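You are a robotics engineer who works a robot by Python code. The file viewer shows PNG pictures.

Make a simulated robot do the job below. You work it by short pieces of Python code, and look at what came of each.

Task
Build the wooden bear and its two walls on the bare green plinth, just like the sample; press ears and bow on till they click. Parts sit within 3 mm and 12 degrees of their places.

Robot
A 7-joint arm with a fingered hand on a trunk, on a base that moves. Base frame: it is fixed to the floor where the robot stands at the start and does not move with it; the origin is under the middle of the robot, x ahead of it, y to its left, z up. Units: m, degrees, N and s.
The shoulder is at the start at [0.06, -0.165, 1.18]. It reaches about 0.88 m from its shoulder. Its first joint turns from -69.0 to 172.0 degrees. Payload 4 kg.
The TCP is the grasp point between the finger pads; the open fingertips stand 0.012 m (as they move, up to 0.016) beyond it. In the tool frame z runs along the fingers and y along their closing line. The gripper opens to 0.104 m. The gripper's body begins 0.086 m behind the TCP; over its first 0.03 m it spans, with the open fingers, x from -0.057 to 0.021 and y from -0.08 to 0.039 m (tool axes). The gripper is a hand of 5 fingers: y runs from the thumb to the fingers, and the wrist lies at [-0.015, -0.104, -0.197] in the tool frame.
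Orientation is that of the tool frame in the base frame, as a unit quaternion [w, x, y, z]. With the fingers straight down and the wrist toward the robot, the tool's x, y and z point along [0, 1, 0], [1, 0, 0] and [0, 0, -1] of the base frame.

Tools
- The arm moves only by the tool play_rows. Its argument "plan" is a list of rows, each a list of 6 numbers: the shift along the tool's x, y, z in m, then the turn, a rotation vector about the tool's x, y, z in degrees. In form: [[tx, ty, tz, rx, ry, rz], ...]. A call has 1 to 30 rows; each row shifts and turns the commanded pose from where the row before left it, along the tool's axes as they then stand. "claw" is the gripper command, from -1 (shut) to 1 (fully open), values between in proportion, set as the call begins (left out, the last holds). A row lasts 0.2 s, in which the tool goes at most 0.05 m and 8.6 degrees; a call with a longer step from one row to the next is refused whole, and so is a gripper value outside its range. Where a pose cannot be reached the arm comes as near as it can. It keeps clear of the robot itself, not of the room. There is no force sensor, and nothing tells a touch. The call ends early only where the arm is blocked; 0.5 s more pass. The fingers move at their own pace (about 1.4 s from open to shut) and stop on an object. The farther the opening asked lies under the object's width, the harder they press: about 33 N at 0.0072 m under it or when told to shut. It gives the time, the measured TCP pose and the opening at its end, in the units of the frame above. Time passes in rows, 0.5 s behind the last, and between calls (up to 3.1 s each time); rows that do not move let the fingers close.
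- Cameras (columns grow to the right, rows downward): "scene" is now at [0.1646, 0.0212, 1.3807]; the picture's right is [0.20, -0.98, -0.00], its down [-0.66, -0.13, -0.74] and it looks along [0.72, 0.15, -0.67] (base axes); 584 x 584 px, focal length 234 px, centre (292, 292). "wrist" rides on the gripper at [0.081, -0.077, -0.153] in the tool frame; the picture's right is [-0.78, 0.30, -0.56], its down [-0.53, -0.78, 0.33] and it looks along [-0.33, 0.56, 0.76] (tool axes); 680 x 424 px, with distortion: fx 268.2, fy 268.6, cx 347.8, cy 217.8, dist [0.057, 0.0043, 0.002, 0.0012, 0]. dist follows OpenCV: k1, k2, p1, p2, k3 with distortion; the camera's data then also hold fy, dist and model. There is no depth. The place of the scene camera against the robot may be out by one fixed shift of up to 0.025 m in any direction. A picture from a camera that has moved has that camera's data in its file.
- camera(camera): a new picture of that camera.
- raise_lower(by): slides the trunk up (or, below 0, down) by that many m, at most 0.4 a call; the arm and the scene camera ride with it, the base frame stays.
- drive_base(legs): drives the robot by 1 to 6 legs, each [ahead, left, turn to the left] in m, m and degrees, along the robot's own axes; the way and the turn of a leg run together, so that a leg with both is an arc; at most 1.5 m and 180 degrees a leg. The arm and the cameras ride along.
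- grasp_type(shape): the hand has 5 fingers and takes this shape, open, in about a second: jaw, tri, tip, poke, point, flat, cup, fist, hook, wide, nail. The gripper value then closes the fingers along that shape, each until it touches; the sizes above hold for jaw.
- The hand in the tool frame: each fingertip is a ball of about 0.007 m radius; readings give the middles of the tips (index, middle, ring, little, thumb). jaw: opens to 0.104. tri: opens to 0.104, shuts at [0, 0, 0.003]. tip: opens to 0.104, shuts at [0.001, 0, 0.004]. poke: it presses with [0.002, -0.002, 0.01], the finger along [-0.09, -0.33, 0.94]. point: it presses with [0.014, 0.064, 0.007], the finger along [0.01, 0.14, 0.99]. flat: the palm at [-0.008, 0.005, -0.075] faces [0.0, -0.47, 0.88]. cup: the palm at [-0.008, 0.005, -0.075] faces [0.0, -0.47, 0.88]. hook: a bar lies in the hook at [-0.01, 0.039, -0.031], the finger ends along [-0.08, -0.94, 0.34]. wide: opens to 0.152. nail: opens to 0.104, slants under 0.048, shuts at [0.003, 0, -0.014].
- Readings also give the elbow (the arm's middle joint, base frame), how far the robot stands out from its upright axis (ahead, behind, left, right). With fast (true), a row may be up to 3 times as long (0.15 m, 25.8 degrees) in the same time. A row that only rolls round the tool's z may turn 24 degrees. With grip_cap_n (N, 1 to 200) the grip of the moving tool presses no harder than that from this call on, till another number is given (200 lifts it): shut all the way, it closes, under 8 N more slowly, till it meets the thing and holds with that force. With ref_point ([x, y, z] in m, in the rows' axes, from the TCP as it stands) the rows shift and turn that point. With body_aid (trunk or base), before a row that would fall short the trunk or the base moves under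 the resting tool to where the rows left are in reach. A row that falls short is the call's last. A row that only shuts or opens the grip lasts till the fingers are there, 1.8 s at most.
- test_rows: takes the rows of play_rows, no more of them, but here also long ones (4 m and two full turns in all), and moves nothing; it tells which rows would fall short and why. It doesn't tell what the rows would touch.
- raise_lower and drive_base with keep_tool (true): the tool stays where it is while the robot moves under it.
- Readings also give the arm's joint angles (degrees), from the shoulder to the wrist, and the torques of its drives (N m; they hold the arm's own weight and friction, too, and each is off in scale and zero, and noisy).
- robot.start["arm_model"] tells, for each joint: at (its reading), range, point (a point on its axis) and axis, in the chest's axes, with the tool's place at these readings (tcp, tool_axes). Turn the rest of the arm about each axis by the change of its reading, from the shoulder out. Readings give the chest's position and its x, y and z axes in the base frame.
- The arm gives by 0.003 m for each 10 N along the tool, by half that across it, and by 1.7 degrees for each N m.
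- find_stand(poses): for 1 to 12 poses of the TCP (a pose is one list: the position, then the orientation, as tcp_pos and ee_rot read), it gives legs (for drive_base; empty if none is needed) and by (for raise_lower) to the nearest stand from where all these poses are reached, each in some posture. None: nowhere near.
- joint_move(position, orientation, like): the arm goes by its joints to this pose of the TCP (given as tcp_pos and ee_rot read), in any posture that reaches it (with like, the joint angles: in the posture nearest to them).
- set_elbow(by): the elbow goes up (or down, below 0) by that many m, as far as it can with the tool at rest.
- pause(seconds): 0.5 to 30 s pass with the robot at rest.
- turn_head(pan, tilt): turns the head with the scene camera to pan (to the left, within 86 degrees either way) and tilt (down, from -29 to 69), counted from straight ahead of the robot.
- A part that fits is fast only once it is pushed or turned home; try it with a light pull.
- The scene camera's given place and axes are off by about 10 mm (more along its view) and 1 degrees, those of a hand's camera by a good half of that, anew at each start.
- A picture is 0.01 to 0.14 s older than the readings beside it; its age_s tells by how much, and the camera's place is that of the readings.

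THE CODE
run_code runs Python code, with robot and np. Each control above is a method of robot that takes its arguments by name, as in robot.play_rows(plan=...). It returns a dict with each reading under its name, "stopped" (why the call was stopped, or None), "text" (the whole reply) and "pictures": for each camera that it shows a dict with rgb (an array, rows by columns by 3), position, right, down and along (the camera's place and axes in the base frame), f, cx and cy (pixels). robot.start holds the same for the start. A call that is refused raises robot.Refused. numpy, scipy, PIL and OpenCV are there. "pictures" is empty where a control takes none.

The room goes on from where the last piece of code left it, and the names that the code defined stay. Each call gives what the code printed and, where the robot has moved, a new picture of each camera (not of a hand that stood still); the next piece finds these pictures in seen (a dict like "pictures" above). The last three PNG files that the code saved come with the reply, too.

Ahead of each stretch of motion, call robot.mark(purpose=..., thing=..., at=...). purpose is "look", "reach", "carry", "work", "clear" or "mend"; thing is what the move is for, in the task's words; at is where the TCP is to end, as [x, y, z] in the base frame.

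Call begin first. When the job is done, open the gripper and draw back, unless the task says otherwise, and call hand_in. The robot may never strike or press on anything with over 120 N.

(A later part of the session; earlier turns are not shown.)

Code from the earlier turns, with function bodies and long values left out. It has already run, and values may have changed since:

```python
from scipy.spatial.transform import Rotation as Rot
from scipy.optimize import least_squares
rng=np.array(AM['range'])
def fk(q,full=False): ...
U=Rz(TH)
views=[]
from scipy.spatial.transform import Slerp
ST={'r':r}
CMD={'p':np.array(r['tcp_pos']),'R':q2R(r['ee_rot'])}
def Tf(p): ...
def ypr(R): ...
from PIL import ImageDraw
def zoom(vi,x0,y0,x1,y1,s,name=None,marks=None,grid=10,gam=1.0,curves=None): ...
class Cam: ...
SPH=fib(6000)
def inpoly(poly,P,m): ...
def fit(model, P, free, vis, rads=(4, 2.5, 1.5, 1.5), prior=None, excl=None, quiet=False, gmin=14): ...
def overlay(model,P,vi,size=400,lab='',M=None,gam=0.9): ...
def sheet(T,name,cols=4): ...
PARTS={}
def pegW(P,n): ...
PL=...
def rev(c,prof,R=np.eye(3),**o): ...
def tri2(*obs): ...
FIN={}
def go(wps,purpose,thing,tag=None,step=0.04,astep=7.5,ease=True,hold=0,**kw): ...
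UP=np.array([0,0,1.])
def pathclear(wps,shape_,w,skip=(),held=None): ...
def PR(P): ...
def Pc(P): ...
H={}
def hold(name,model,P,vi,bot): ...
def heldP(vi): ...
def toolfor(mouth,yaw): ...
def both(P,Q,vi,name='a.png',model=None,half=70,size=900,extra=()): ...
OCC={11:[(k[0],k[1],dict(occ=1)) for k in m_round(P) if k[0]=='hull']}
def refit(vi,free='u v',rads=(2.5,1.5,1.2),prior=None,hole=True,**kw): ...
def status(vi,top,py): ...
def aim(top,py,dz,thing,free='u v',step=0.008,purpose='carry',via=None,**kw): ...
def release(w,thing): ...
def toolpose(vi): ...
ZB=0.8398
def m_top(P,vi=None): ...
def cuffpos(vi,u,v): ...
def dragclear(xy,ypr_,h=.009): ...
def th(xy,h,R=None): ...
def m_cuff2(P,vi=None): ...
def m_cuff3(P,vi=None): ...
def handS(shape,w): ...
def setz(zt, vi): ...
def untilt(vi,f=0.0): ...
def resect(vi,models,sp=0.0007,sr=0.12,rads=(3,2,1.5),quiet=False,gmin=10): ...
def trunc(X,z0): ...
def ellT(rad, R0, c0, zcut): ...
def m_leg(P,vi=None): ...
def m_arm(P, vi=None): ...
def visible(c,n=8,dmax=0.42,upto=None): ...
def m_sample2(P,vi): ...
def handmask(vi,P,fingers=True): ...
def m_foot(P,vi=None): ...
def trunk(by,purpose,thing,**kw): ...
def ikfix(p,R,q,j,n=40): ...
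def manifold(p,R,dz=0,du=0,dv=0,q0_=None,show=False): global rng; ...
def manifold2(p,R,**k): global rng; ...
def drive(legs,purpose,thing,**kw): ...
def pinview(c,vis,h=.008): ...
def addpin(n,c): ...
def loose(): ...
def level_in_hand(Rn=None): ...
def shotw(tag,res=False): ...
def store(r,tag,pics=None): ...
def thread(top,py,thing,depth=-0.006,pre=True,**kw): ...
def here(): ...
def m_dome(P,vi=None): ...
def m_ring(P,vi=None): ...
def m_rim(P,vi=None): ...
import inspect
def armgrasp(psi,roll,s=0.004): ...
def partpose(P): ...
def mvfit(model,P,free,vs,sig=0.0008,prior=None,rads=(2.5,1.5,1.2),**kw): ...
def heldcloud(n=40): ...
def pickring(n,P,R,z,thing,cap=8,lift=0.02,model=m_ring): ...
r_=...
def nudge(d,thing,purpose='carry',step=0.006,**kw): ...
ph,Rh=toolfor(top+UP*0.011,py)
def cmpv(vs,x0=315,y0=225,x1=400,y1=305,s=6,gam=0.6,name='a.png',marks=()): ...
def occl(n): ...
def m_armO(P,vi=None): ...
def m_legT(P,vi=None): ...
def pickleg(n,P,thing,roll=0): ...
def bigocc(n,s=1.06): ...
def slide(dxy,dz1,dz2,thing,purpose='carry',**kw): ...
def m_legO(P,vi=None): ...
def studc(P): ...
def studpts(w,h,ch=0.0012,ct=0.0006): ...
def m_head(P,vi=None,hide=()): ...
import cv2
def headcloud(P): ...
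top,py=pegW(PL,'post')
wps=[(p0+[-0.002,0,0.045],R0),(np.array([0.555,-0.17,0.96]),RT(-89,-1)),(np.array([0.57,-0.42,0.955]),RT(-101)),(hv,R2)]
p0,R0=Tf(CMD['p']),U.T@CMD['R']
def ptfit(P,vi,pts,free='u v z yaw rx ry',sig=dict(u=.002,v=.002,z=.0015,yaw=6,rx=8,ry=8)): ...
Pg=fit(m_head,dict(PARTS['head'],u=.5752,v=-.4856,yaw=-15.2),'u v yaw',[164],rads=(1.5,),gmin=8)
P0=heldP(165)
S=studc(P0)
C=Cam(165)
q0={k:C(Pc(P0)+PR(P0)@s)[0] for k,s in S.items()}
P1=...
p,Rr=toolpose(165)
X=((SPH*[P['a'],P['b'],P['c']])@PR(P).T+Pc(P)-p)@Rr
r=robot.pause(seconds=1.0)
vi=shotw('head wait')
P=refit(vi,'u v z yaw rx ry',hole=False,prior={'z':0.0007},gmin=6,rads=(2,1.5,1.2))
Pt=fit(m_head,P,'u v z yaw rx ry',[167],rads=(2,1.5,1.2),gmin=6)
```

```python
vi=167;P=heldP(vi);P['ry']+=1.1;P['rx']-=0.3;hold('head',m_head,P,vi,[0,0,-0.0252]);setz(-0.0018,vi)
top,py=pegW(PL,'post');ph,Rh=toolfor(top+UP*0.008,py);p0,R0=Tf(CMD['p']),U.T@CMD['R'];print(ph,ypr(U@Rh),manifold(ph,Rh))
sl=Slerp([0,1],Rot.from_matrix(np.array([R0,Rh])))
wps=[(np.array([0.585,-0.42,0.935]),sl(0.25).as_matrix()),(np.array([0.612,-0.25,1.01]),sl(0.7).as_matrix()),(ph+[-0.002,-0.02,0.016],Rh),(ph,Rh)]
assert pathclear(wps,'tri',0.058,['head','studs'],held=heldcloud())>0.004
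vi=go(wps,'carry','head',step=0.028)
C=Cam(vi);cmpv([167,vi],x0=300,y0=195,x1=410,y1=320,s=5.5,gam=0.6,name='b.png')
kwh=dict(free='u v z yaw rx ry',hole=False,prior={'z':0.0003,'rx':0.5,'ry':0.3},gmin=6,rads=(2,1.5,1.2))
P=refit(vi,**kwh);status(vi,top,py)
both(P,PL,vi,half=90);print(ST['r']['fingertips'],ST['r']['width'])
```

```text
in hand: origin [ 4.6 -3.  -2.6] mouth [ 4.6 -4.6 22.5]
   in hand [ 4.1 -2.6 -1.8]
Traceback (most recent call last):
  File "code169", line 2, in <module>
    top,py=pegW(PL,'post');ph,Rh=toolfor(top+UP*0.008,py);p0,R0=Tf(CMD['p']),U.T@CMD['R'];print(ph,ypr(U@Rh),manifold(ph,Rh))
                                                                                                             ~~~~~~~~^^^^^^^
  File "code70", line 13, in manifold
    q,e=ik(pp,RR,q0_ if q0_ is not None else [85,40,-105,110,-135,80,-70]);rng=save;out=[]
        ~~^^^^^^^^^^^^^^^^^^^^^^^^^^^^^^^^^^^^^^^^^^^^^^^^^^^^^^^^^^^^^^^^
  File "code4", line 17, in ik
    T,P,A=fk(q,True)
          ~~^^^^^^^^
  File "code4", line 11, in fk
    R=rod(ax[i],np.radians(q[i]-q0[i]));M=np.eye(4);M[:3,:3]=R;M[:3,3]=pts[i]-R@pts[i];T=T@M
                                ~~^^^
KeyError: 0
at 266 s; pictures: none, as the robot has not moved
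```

```python
am=robot.start['arm_model'];print(type(am),list(am)[:6] if isinstance(am,dict) else am[0])
J=am['joints'] if isinstance(am,dict) and 'joints' in am else am
q0=np.array([j['at'] for j in J],float);print(q0)
rng=np.array([[-66,170],[-23,147],[-147,147],[2,144],[-164,164],[-115,115],[-172,172]],float)
r_=ST['r'];Cc=np.array(r_['chest axes']).T;T=fk(r_['joint angles']);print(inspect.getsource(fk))
print(ph,ypr(U@Rh),manifold(ph,Rh))
```

```text
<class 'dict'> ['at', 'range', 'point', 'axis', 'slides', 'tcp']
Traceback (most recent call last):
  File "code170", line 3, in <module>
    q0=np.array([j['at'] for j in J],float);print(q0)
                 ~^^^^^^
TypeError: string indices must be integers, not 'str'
at 266 s; pictures: none, as the robot has not moved
```

```python
q0=np.array(am['at'],float);print(q0,am['range'],rng[0])
rng=np.array([[-66,170],[-23,147],[-147,147],[2,144],[-164,164],[-115,115],[-172,172]],float)
r_=ST['r']; Cc=np.array(r_['chest axes']).T; T=fk(r_['joint angles'])
T=T[0] if isinstance(T,tuple) else T
print(Cc@T[:3,3]+r_['chest position'],r_['tcp_pos'])
print(ph,ypr(U@Rh),manifold(ph,Rh))
```

```text
[  93.1    11.57  -69.32  113.67 -117.6   113.08  -89.82] [[-66.0, 170.0], [-23.0, 147.0], [-147.0, 147.0], [2.0, 144.0], [-164.0, 164.0], [-115.0, 115.0], [-172.0, 172.0]] [-66. 170.]
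[ 0.7253 -0.1975  0.8928] [0.7271, -0.1973, 0.889]
[ 0.6263 -0.1242  1.0103] [-85.2025   3.6476   0.0869] (np.float64(17.9), (3, array([ 115.,   23., -129.,  103.,  -88.,   96.,  -23.])))
at 266 s; pictures: none, as the robot has not moved
```

```python
p0,R0=Tf(CMD['p']),U.T@CMD['R']
sl=Slerp([0,1],Rot.from_matrix(np.array([R0,Rh])))
wps=[(np.array([0.585,-0.42,0.935]),sl(0.25).as_matrix()),(np.array([0.612,-0.25,1.01]),sl(0.7).as_matrix()),(ph+[-0.002,-0.02,0.016],Rh),(ph,Rh)]
assert pathclear(wps,'tri',0.058,['head','studs'],held=heldcloud())>0.004
vi=go(wps,'carry','head',step=0.028)
cmpv([167,vi],x0=300,y0=195,x1=410,y1=320,s=5.5,gam=0.6,name='b.png')
kwh=dict(free='u v z yaw rx ry',hole=False,prior={'z':0.0003,'rx':0.5,'ry':0.3},gmin=6,rads=(2,1.5,1.2))
P=refit(vi,**kwh);status(vi,top,py)
both(P,PL,vi,half=90);print(ST['r']['fingertips'],ST['r']['width'])
```

```text
clearance (np.float64(0.0081), 'post', array([ 0.626, -0.124,  1.01 ]))
t 270.1 w 0.0549 q [109.2, 26.7, -121.2, 103.6, -93.5, 102.8, -22.4]
v168    pose [ 0.626  -0.1249  1.0073] [-85.4   3.9   0.2] err mm [-0.3 -0.7 -3. ] K 0.44 DV [-0.4 -0.4  0.3]
  u=630.9(0.3) v=-120.9(0.6) z=1010.4(0.7) yaw=-1.9(0.2) rx=0.4(0.3) ry=-1.0(0.3) | med px {168: (0.14, 118)}
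   slip mm [1.03 1.05 1.45] deg [np.float64(0.6), np.float64(-0.9), np.float64(-1.0)]
   in hand: origin [ 5.3 -3.4 -3.3] mouth [ 5.7 -5.3 21.8]
>> mouth-target mm [1.18 0.51 6.47] tilt 0.4 -1.0 yaw err -1.2
[[0.0088, 0.0339, 0.0044], [-0.0094, 0.032, 0.0049], [-0.0248, -0.0049, -0.066], [-0.0369, -0.0052, -0.0711], [0.0007, -0.0379, 0.0035]] 0.0549
at 270 s; pictures: scene, wrist, b.png, a.png
```

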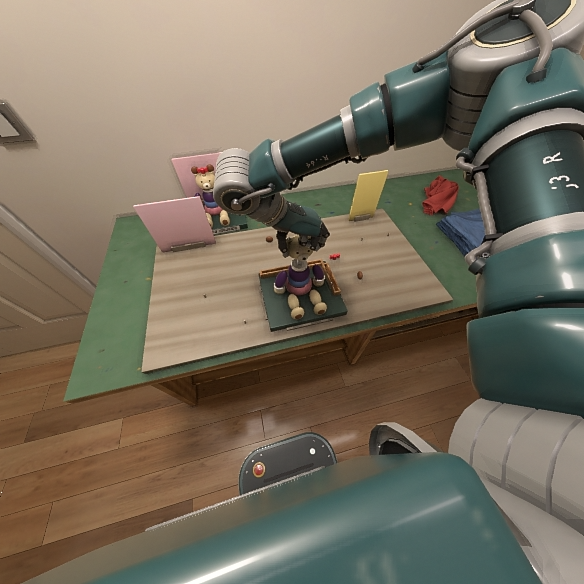

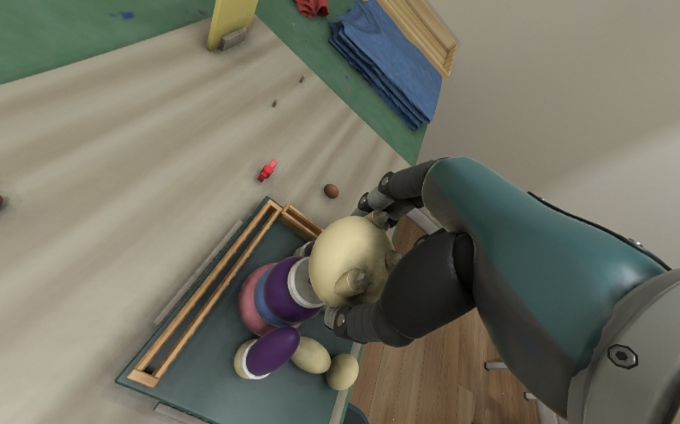

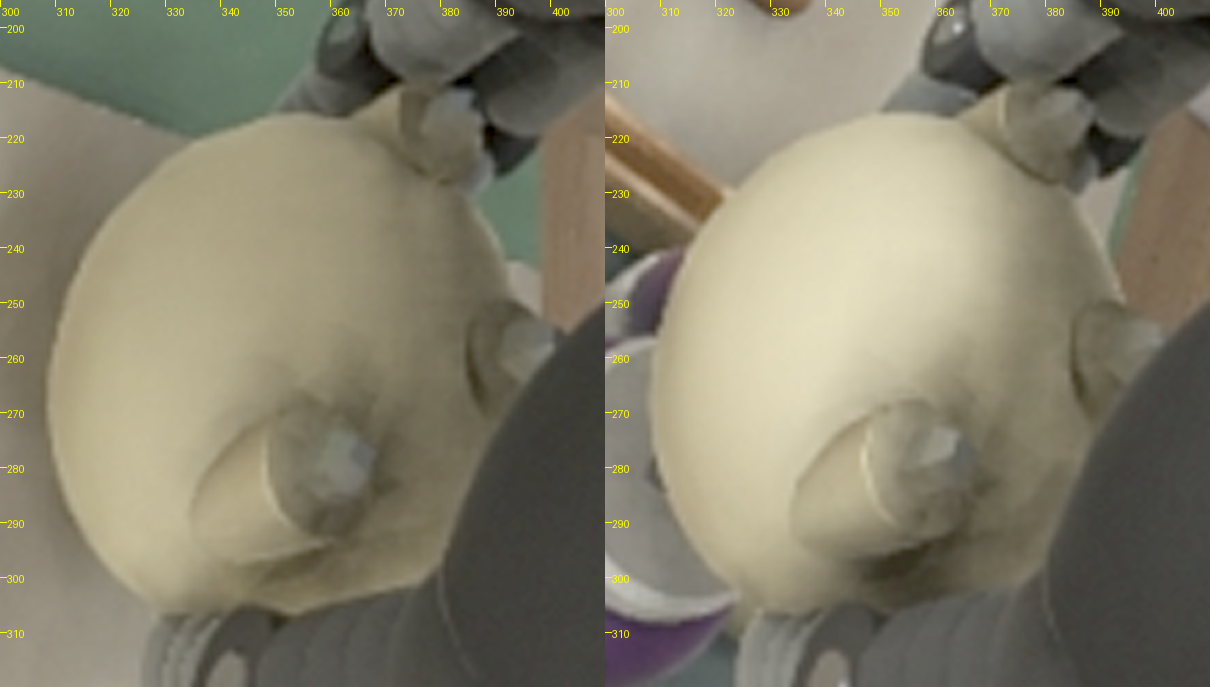

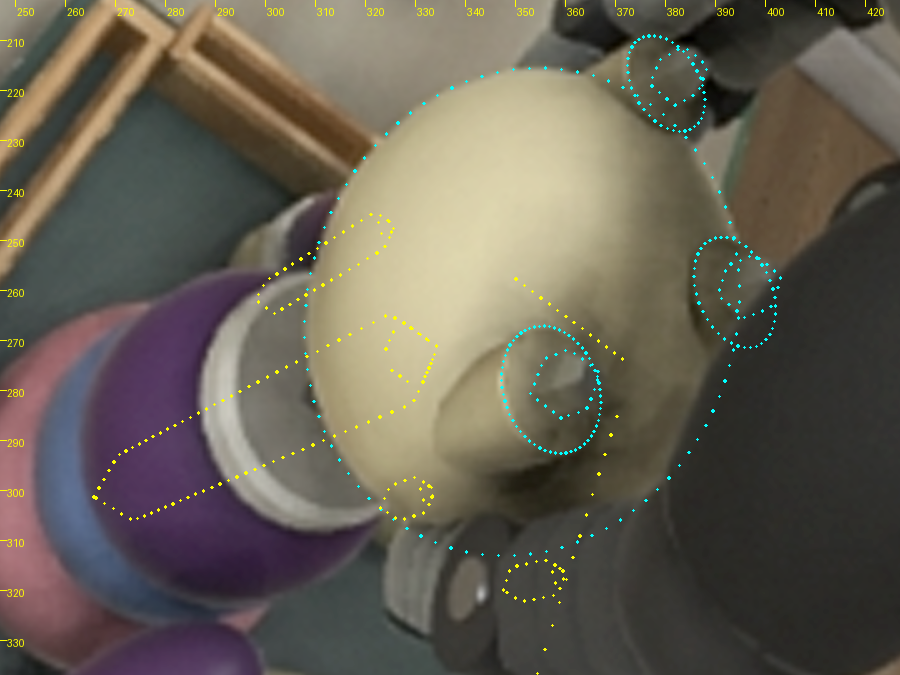

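```python
setz(-0.0021,vi);P=heldP(vi);P['ry']+=0.8;hold('head',m_head,P,vi,[0,0,-0.0252]);status(vi,top,py)
COL=dict(PARTS['collar'],u=PL['pu'],v=PL['pv'],z=PL['pz']+0.094,rx=0,ry=0,yaw=PL['pyaw'],cb=0.002)
def m_col(P,vi=None):
    pc=m_cuff3(P);return [pc[0],pc[-1]]+[k for k in OCC.get(vi,[])[:NH[0]]]
NH=[0]
for v_ in (134,139,143,148,150,157,161):
    Q=fit(m_col,COL,'u v',[v_],rads=(2.5,1.5),quiet=True);print(v_,((Pc(Q)-Pc(COL))*1000).round(2))
def m_col2(P,v_): return m_col(P,v_)+[('hull',(m_head(heldP(v_))[0][1][::3]-Pc(heldP(v_)))*1.04+Pc(heldP(v_)),dict(occ=1))]
def m_col3(P,v_):
    pc=m_col2(P,v_);pc[1]=(pc[1][0],pc[1][1],dict(keep=pc[1][2]['keep'],over=(0,)));return pc
Q=fit(m_col3,COL,'u v',[vi],rads=(2.5,1.5));print(((Pc(Q)-Pc(COL))*1000).round(2))
overlay(m_col3,Q,vi,size=600,M=fit.M).save('a.png')
```

```text
in hand [ 4.6 -2.8 -2.1]
   in hand: origin [ 4.6 -2.8 -2.1] mouth [ 4.7 -4.7 23. ]
>> mouth-target mm [ 0.24 -0.27  5.3 ] tilt 0.4 -0.2 yaw err -1.2
134 [0.53 0.06 0.  ]
139 [ 0.31 -0.05  0.  ]
143 [0.11 0.17 0.  ]
148 [0.03 0.04 0.  ]
150 [0.07 0.1  0.  ]
157 [-0.04 -0.55  0.  ]
161 [-0.06 -1.06  0.  ]
  u=629.8(0.1) v=-121.3(0.1) | med px {168: (0.16, 77)}
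[-0.41 -0.1   0.  ]
at 270 s; pictures: a.png
```

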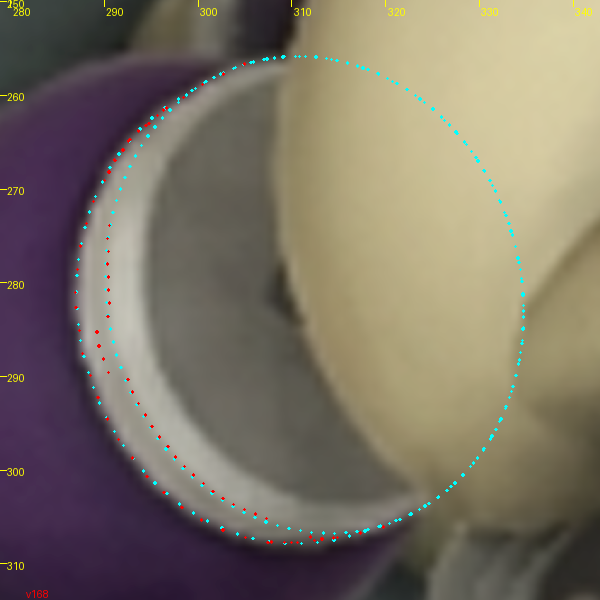

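```python
kwh=dict(free='u v yaw',hole=False,prior={'yaw':0.5},gmin=6,rads=(1.5,1.2))
def colcheck(vi):
    Q=fit(m_col3,COL,'u v',[vi],rads=(2.5,1.5),quiet=True);d=(Pc(Q)-Pc(COL))-[0.00015,0,0];print('   collar seen off by',(d*1000).round(2));return d
def m_headO(P,vi=None):
    pc=m_head(P);k0=pc[0][2]['keep'];cp=cv2.convexHull(Cam(vi)(FIN['collar']).astype(np.float32))[:,0].astype(float)
    return [(pc[0][0],pc[0][1],dict(keep=lambda X,p,C:k0(X,p,C)&~inpoly(cp,p,3)))]+pc[1:] if vi is not None else pc
H['model']=m_headO
vi,e=aim(top+[-0.0003,0,0],py,0.0025,'head',**kwh);d=colcheck(vi);e=status(vi,top,py)-d;print(e*1000)
cmpv([168,vi],x0=280,y0=195,x1=410,y1=320,s=5,gam=0.6)
```

```text
t 270.7 w 0.0549 q [108.9, 26.3, -121.6, 104.0, -94.3, 102.6, -23.0]
v169    pose [ 0.6259 -0.1227  1.0042] [-84.    4.4  -0.3] err mm [ 0.3  1.9 -0.4] K 0.71 DV [-0.5 -0.  -0. ]
  u=629.7(0.1) v=-119.4(0.1) yaw=0.3(0.3) | med px {169: (0.21, 123)}
   slip mm [-0.47 -0.14  0.  ] deg [np.float64(0.0), np.float64(0.0), np.float64(0.8)]
   in hand: origin [ 4.1 -2.7 -2.1] mouth [ 4.2 -4.6 23. ]
>> mouth-target mm [-0.21  1.73  2.12] tilt -0.1 0.2 yaw err 1.0
   collar seen off by [-0.07  1.1   0.  ]
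>> mouth-target mm [-0.51  1.73  2.12] tilt -0.1 0.2 yaw err 1.0
[-0.4372  0.6212  2.1236]
at 271 s; pictures: scene, wrist, a.png
```

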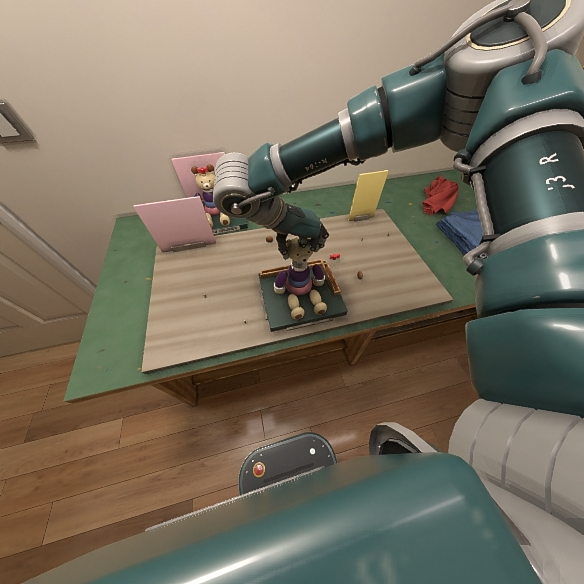

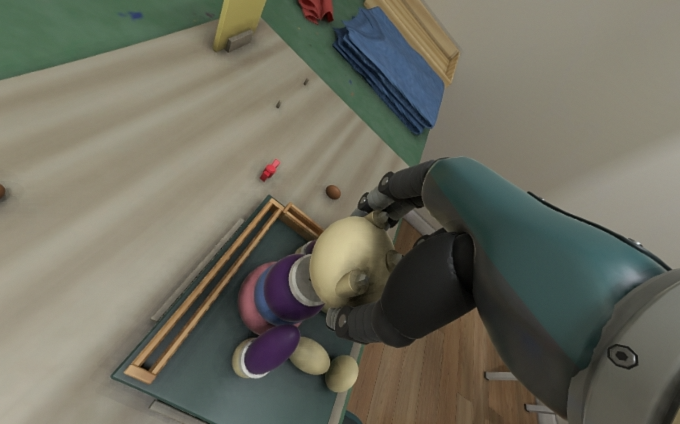

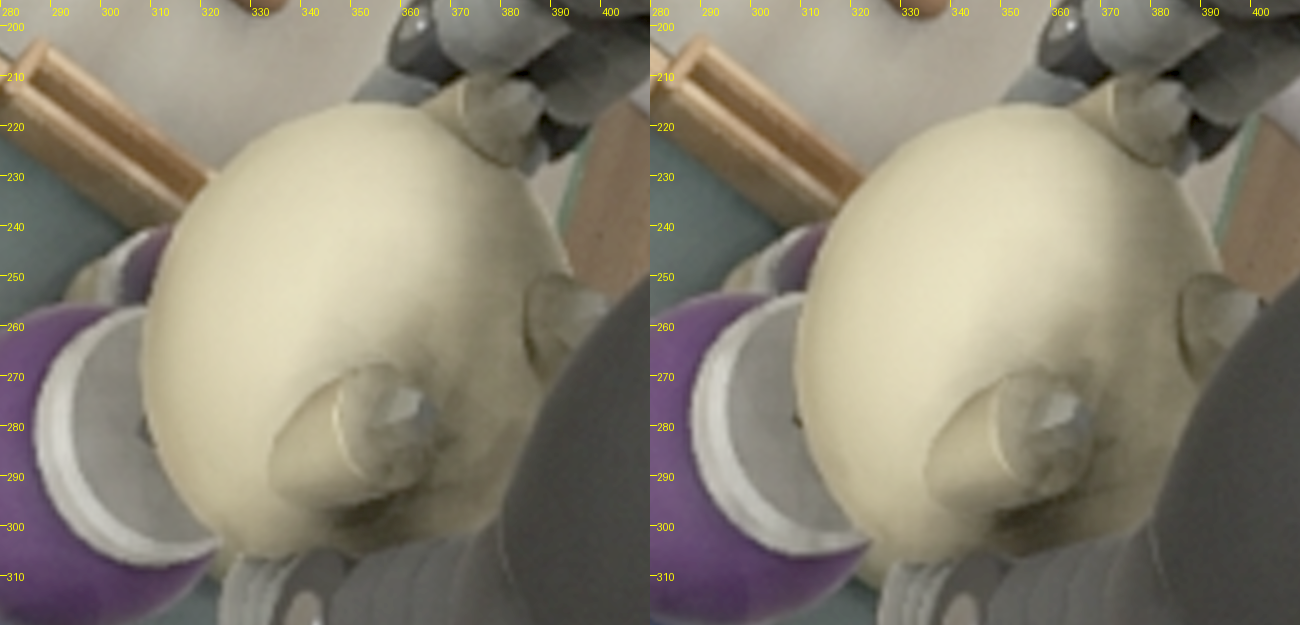

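```python
c0=H['c'].copy();vi=slide([0.0003,-0.0008],-0.0005,-0.0085,'head',**kwh);d=colcheck(vi);e=status(vi,top,py)-d;print(e*1000)
cmpv([169,vi],x0=280,y0=195,x1=410,y1=320,s=5,gam=0.6)
print(ST['r']['fingertips'],ST['r']['width'],ST['r']['joint torques'],views[169]['r']['joint torques'])
```

```text
t 272.5 w 0.055 q [108.0, 26.3, -122.0, 103.9, -95.1, 102.0, -22.7]
v170    pose [ 0.6255 -0.1236  0.995 ] [-83.9   4.3  -0.2] err mm [-0.7  0.4 -0.8] K 0.43 DV [-0.  -0.1  0.1]
  u=629.7(0.1) v=-120.2(0.1) yaw=0.2(0.2) | med px {170: (0.19, 127)}
   slip mm [0.42 0.14 0.  ] deg [np.float64(0.0), np.float64(0.0), np.float64(-0.1)]
   in hand: origin [ 4.6 -2.8 -2.1] mouth [ 4.6 -4.7 23. ]
   collar seen off by [-0.32  1.42  0.  ]
>> mouth-target mm [-0.51  0.97 -7.1 ] tilt -0.0 0.1 yaw err 0.9
[-0.1887 -0.4488 -7.0963]
[[0.0088, 0.0339, 0.0044], [-0.0094, 0.032, 0.0049], [-0.0248, -0.0049, -0.066], [-0.0369, -0.0052, -0.0711], [0.0002, -0.0378, 0.003]] 0.055 [17.49, 0.51, 4.84, -1.09, -0.44, 1.02, 0.09] [16.68, -0.84, 5.14, -0.96, -0.45, 0.66, 0.0]
at 273 s; pictures: scene, wrist, a.png
```

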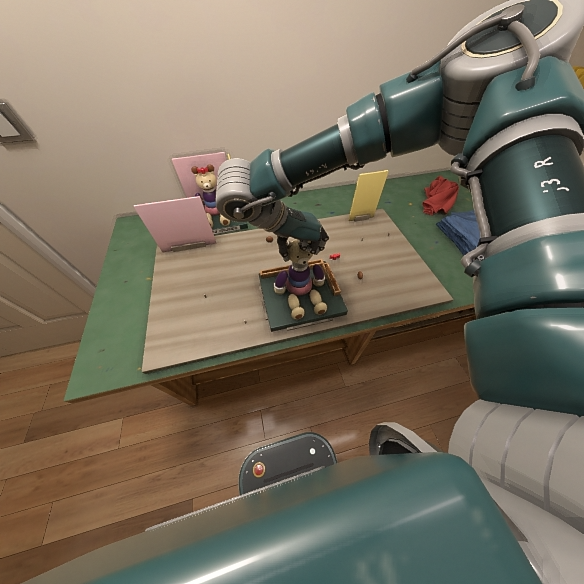

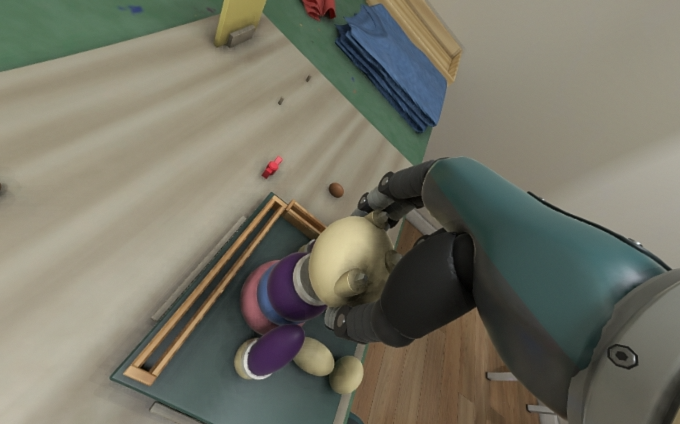

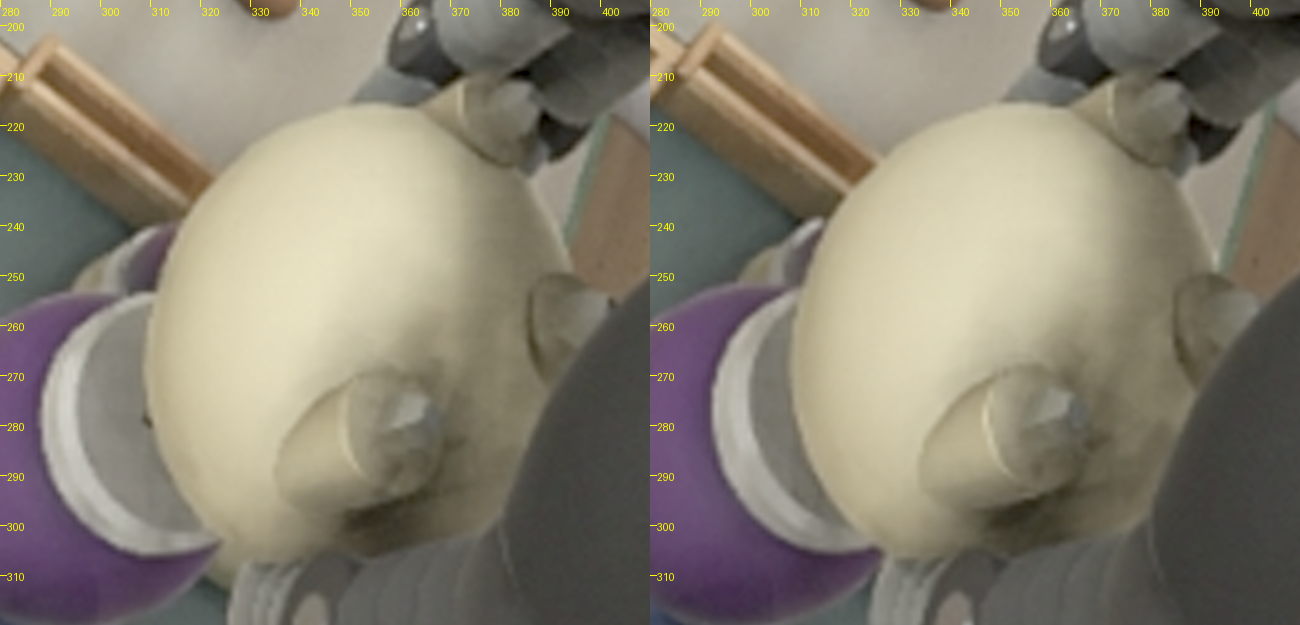

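```python
c0=H['c'].copy();vi=nudge([0.0002,0,-0.014],'head',step=0.006,**kwh);e=status(vi,top,py)
print(ST['r']['fingertips'],ST['r']['width'])
if e[2]<-0.019 and np.linalg.norm(H['c']-c0)<0.002:
    vi=release(0.086,'head')
    HP=dict(PARTS['head'],u=PL['pu'],v=PL['pv'],z=PL['pz']+0.094+0.0252,yaw=py,rx=0,ry=0)
    Pf=fit(m_headO,HP,'u v z yaw',[vi],rads=(2.5,1.5,1.2),gmin=6,prior={'u':0.0005,'v':0.0005});print('seat err mm',((Pc(Pf)-Pc(HP))*1000).round(1))
    both(HP,PL,vi,model=m_head,half=90)
```

```text
t 273.5 w 0.0542 q [106.5, 25.9, -122.6, 103.3, -96.1, 101.1, -22.1]
v171    pose [ 0.6264 -0.125   0.9822] [-84.    4.5  -0.3] err mm [ 0.4 -1.2  0.7] K 0.33 DV [ 0.1 -0.2  0.2]
  u=630.9(0.1) v=-121.9(0.1) yaw=-0.3(0.2) | med px {171: (0.17, 128)}
   slip mm [ 0.25 -0.32  0.  ] deg [np.float64(0.0), np.float64(0.0), np.float64(-0.5)]
   in hand: origin [ 4.8 -2.5 -2.1] mouth [ 4.8 -4.3 23.1]
>> mouth-target mm [  0.63  -0.83 -19.9 ] tilt -0.2 0.2 yaw err 0.3
[[0.0088, 0.0339, 0.0044], [-0.009, 0.0309, 0.0039], [-0.0248, -0.0049, -0.066], [-0.0369, -0.0052, -0.0711], [0.0002, -0.0378, 0.003]] 0.0542
t 275.2 w 0.0865 q [106.6, 25.9, -122.6, 103.3, -96.2, 101.1, -22.1]
v172    pose [ 0.6267 -0.125   0.9824] [-83.9   4.4  -0.2] err mm [ 0.5 -0.8  0.7] K 0 DV [ 0.2 -0.3  0.2]
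  u=630.5(0.1) v=-121.7(0.2) z=980.8(0.3) yaw=-0.7(0.2) | med px {172: (0.2, 120)}
seat err mm [ 0.3 -0.5  0. ]
at 275 s; pictures: scene, wrist, a.png
```

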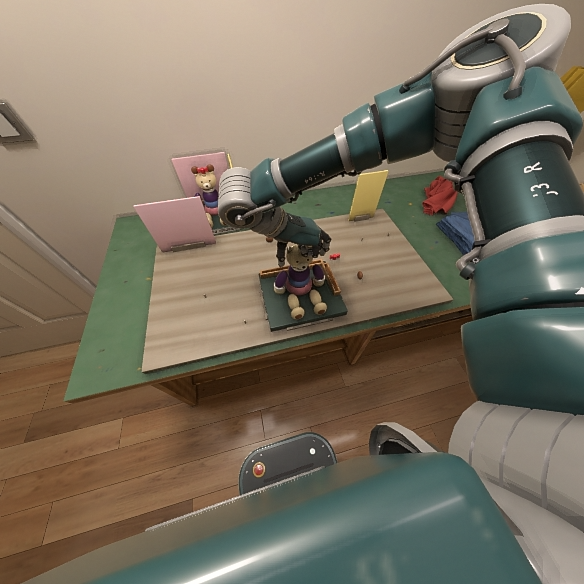

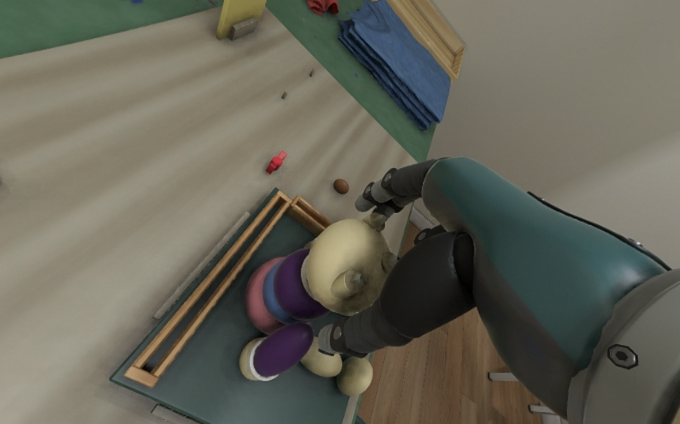

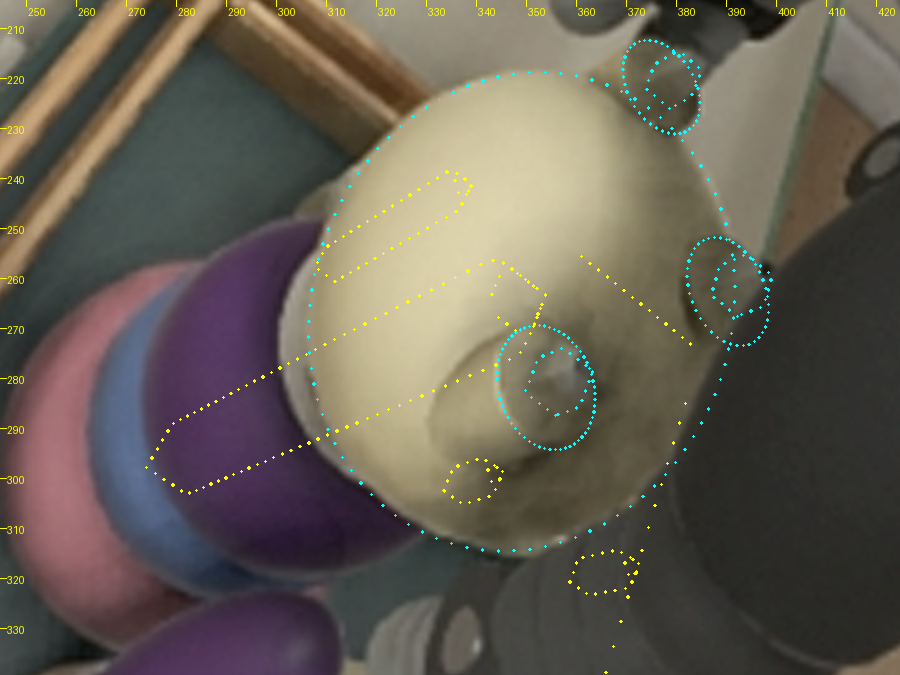

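```python
HP=dict(HP,u=HP['u']+0.0001,v=HP['v']-0.0002);FIN['head']=m_head(HP)[0][1][::3]
def crops(c,vs,r=0.022,size=320,gam=0.85):
    ims=[]
    for v in vs:
        C=Cam(v);q=C(c)[0];h=r*268/((c-C.c)@C.R[2]);I=zoom(v,q[0]-h,q[1]-h,q[0]+h,q[1]+h,size/2/h,gam=gam,grid=10).resize((size,size))
        d=(C.c-c)/np.linalg.norm(C.c-c);ImageDraw.Draw(I).text((24,size-15),f'v{v} az{np.degrees(np.arctan2(d[1],d[0])):.0f} el{np.degrees(np.arcsin(d[2])):.0f}',fill='blue');ims.append(I)
    return ims
eL=Pc(PARTS['earL']);eR=Pc(PARTS['earR']);bw=np.array([0.722,-0.268,0.847])
vL=visible(eL,n=8);vR=visible(eR,n=8);vB=visible(bw,n=12);print(vL,vR,vB)
sheet(crops(eL,vL)+crops(eR,vR),'a.png');sheet(crops(bw,vB,r=0.027,size=400),'b.png')
sh_=np.array([1.075,0.087,0.98]);print(visible(sh_,n=8,dmax=0.6));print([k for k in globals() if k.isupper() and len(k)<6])
```

```text
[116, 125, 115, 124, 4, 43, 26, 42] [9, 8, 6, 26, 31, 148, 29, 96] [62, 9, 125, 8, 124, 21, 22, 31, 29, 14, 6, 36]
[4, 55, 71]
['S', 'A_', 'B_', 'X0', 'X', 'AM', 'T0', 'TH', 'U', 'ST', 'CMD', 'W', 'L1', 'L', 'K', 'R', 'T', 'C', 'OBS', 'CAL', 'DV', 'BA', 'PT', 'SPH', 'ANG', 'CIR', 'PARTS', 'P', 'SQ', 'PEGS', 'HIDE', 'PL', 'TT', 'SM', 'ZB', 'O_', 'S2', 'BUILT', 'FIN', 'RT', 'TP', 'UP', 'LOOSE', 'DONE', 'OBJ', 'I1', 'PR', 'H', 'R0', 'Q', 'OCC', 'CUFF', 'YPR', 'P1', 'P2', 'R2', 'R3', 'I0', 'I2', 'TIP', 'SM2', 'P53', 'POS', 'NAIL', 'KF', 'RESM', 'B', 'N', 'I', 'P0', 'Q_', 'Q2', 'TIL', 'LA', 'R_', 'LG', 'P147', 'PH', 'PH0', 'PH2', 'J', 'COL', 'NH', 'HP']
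at 275 s; pictures: a.png, b.png
```

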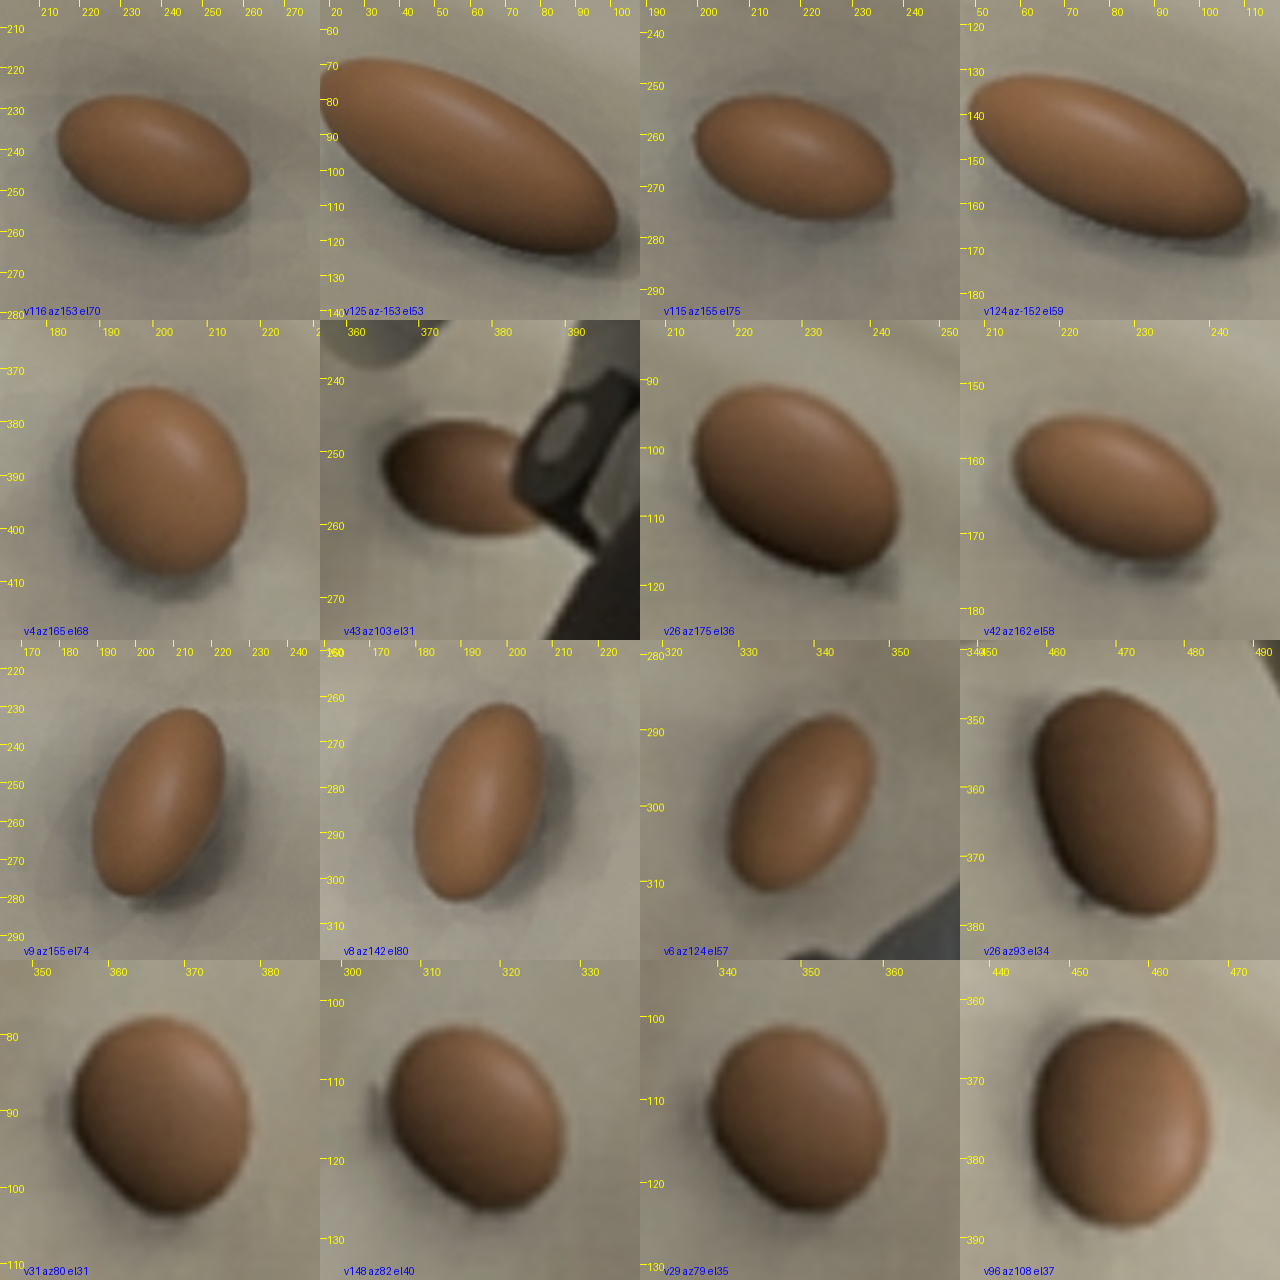

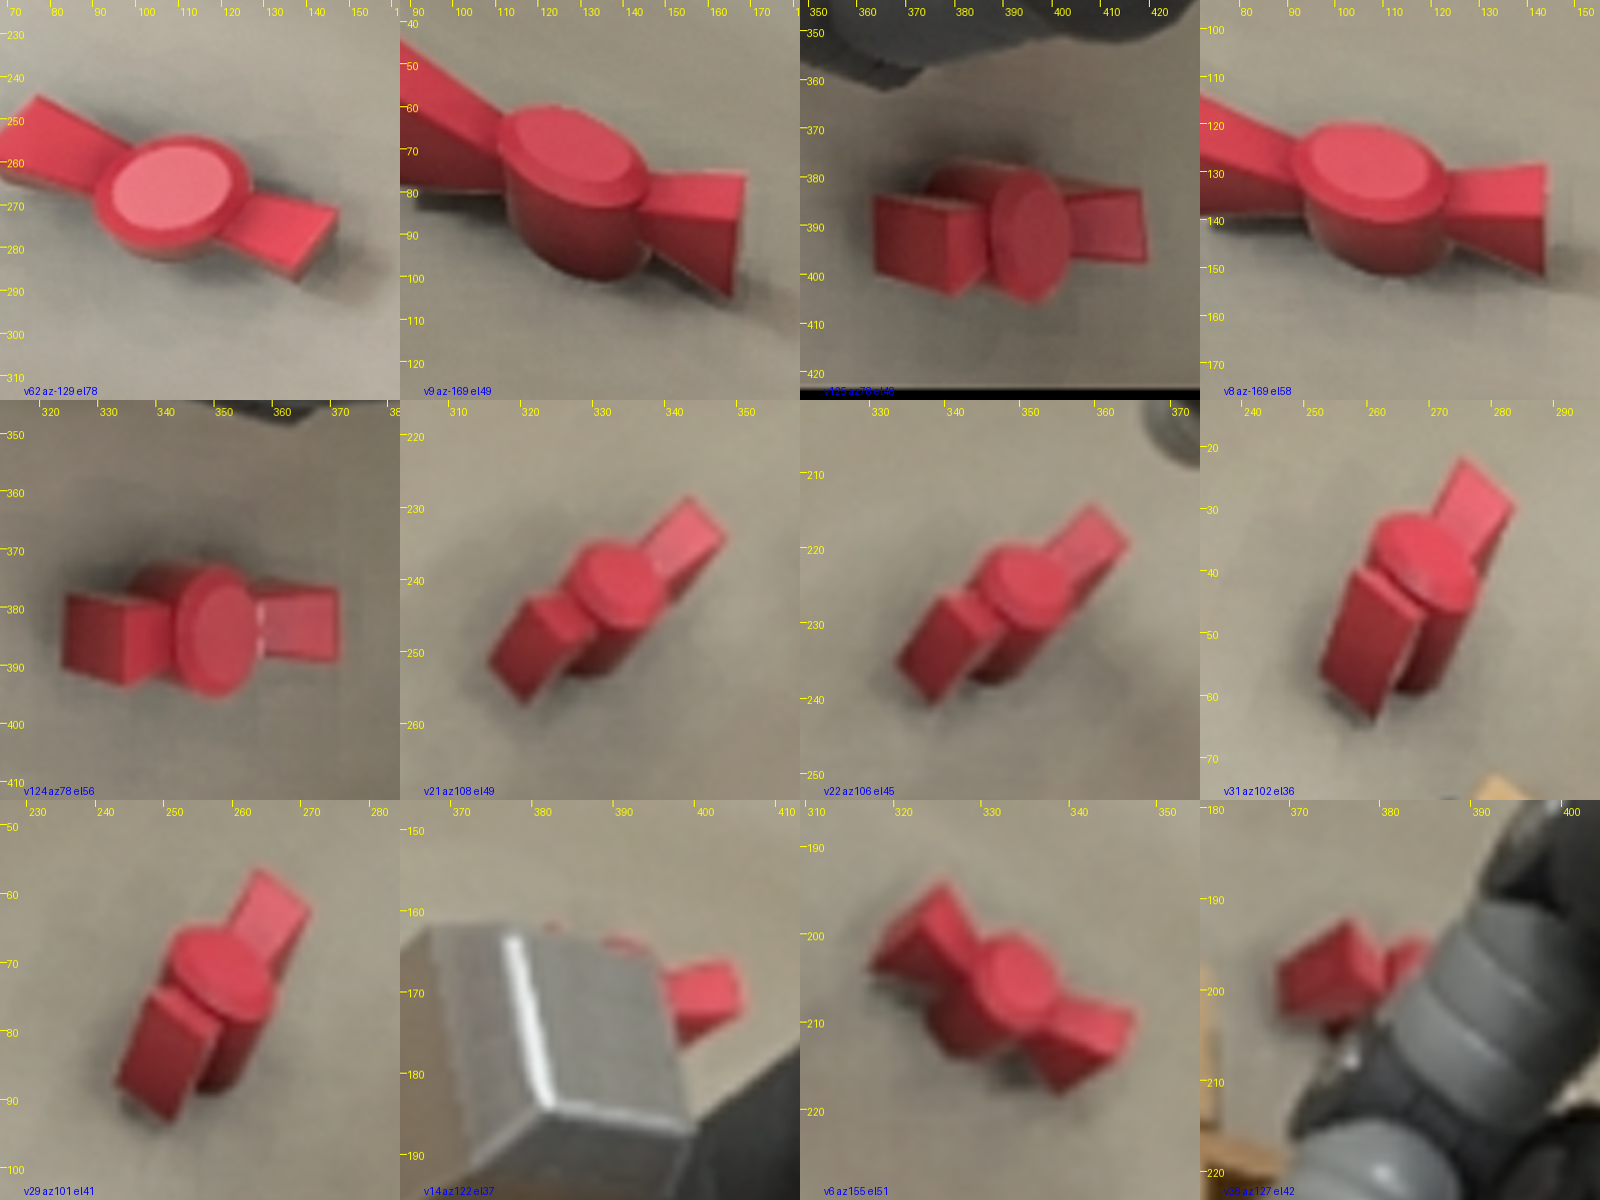

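```python
EARS={}
ims=[]
for n,vs in(('earL',[116,125,115,124,4,26,42,139]),('earR',[9,8,145,26,31,148,29,96])):
    P=dict(PARTS[n],ry=0,rx=0,zb=0.009,z=0.849)
    EARS[n]=mvfit(m_leg,P,'u v z yaw a b c zb',vs,prior={'z':0.001,'zb':0.001})
    ims+=[overlay(mvfit.mm,mvfit.Q,v,size=300,M=fit.M) for v in vs]
sheet(ims,'a.png')
def m_bow(P,vi=None):
    # origin = middle of the foot; wings along local y
    c=Pc(P);R=PR(P)
    pc=[rev(c,[(P['r'],0),(P['r'],P['h']-P['ct']),(P['r']-P['ct'],P['h'])],R)]
    for s in(1,-1):
        X=np.array([[x*t,s*y,P['zw']+z*h] for y,t,h in((0.005,P['t0'],P['h0']),(P['y1'],P['t1'],P['h1'])) for x in(-1,1) for z in(-1,1)])
        pc.append(('hull',X@R.T+c,{}))
    return pc
top_=tri2((62,110,266),(125,395.5,392),(9,127,70),(124,350.5,384));print(top_)
w1=tri2((62,145,271),(9,167.5,76),(124,371,376.5));print(w1)
PB=dict(u=top_[0],v=top_[1],z=ZB,yaw=-12,rx=0,ry=0,r=0.0075,h=top_[2]-ZB,ct=0.0015,zw=0.009,t0=0.003,h0=0.003,y1=0.02,t1=0.004,h1=0.008)
vsB=[62,9,125,8,124,21,31,148]
sheet([overlay(m_bow,PB,v,size=350) for v in vsB],'b.png')
```

```text
{'u': 852.5, 'v': -80.1, 'z': 849.5, 'yaw': -9.6, 'a': 7.0, 'b': 12.8, 'c': 12.7, 'zb': 9.2} {116: [0.0, 0.2, -0.2], 125: [-0.7, -0.5, 0.5], 115: [0.3, 0.3, 0.1], 124: [-0.1, 0.0, 0.2], 4: [0.3, -0.3, -0.0], 26: [0.1, -0.1, -0.2], 42: [-1.0, -0.1, -0.7], 139: [0.7, 0.5, 0.6]}
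   res {116: (0.04, 47), 125: (0.04, 84), 115: (0.06, 40), 124: (0.06, 63), 4: (0.05, 38), 26: (0.04, 37), 42: (0.05, 30), 139: (0.04, 35)}
{'u': 628.5, 'v': -312.7, 'z': 849.3, 'yaw': 81.4, 'a': 7.0, 'b': 12.8, 'c': 12.7, 'zb': 9.1} {9: [-0.0, -0.0, 0.3], 8: [-0.0, -0.0, 0.5], 145: [-0.5, 0.2, -0.2], 26: [0.1, -0.1, 0.2], 31: [0.0, -0.2, 0.2], 148: [0.4, 0.1, -0.2], 29: [0.1, 0.0, -0.3], 96: [-0.1, 0.0, -0.3]}
   res {9: (0.05, 41), 8: (0.07, 37), 145: (0.08, 12), 26: (0.06, 38), 31: (0.04, 32), 148: (0.05, 29), 29: (0.07, 28), 96: (0.06, 31)}
[ 0.7204 -0.2657  0.855 ]
[ 0.7241 -0.2814  0.8587]
at 275 s; pictures: a.png, b.png
```

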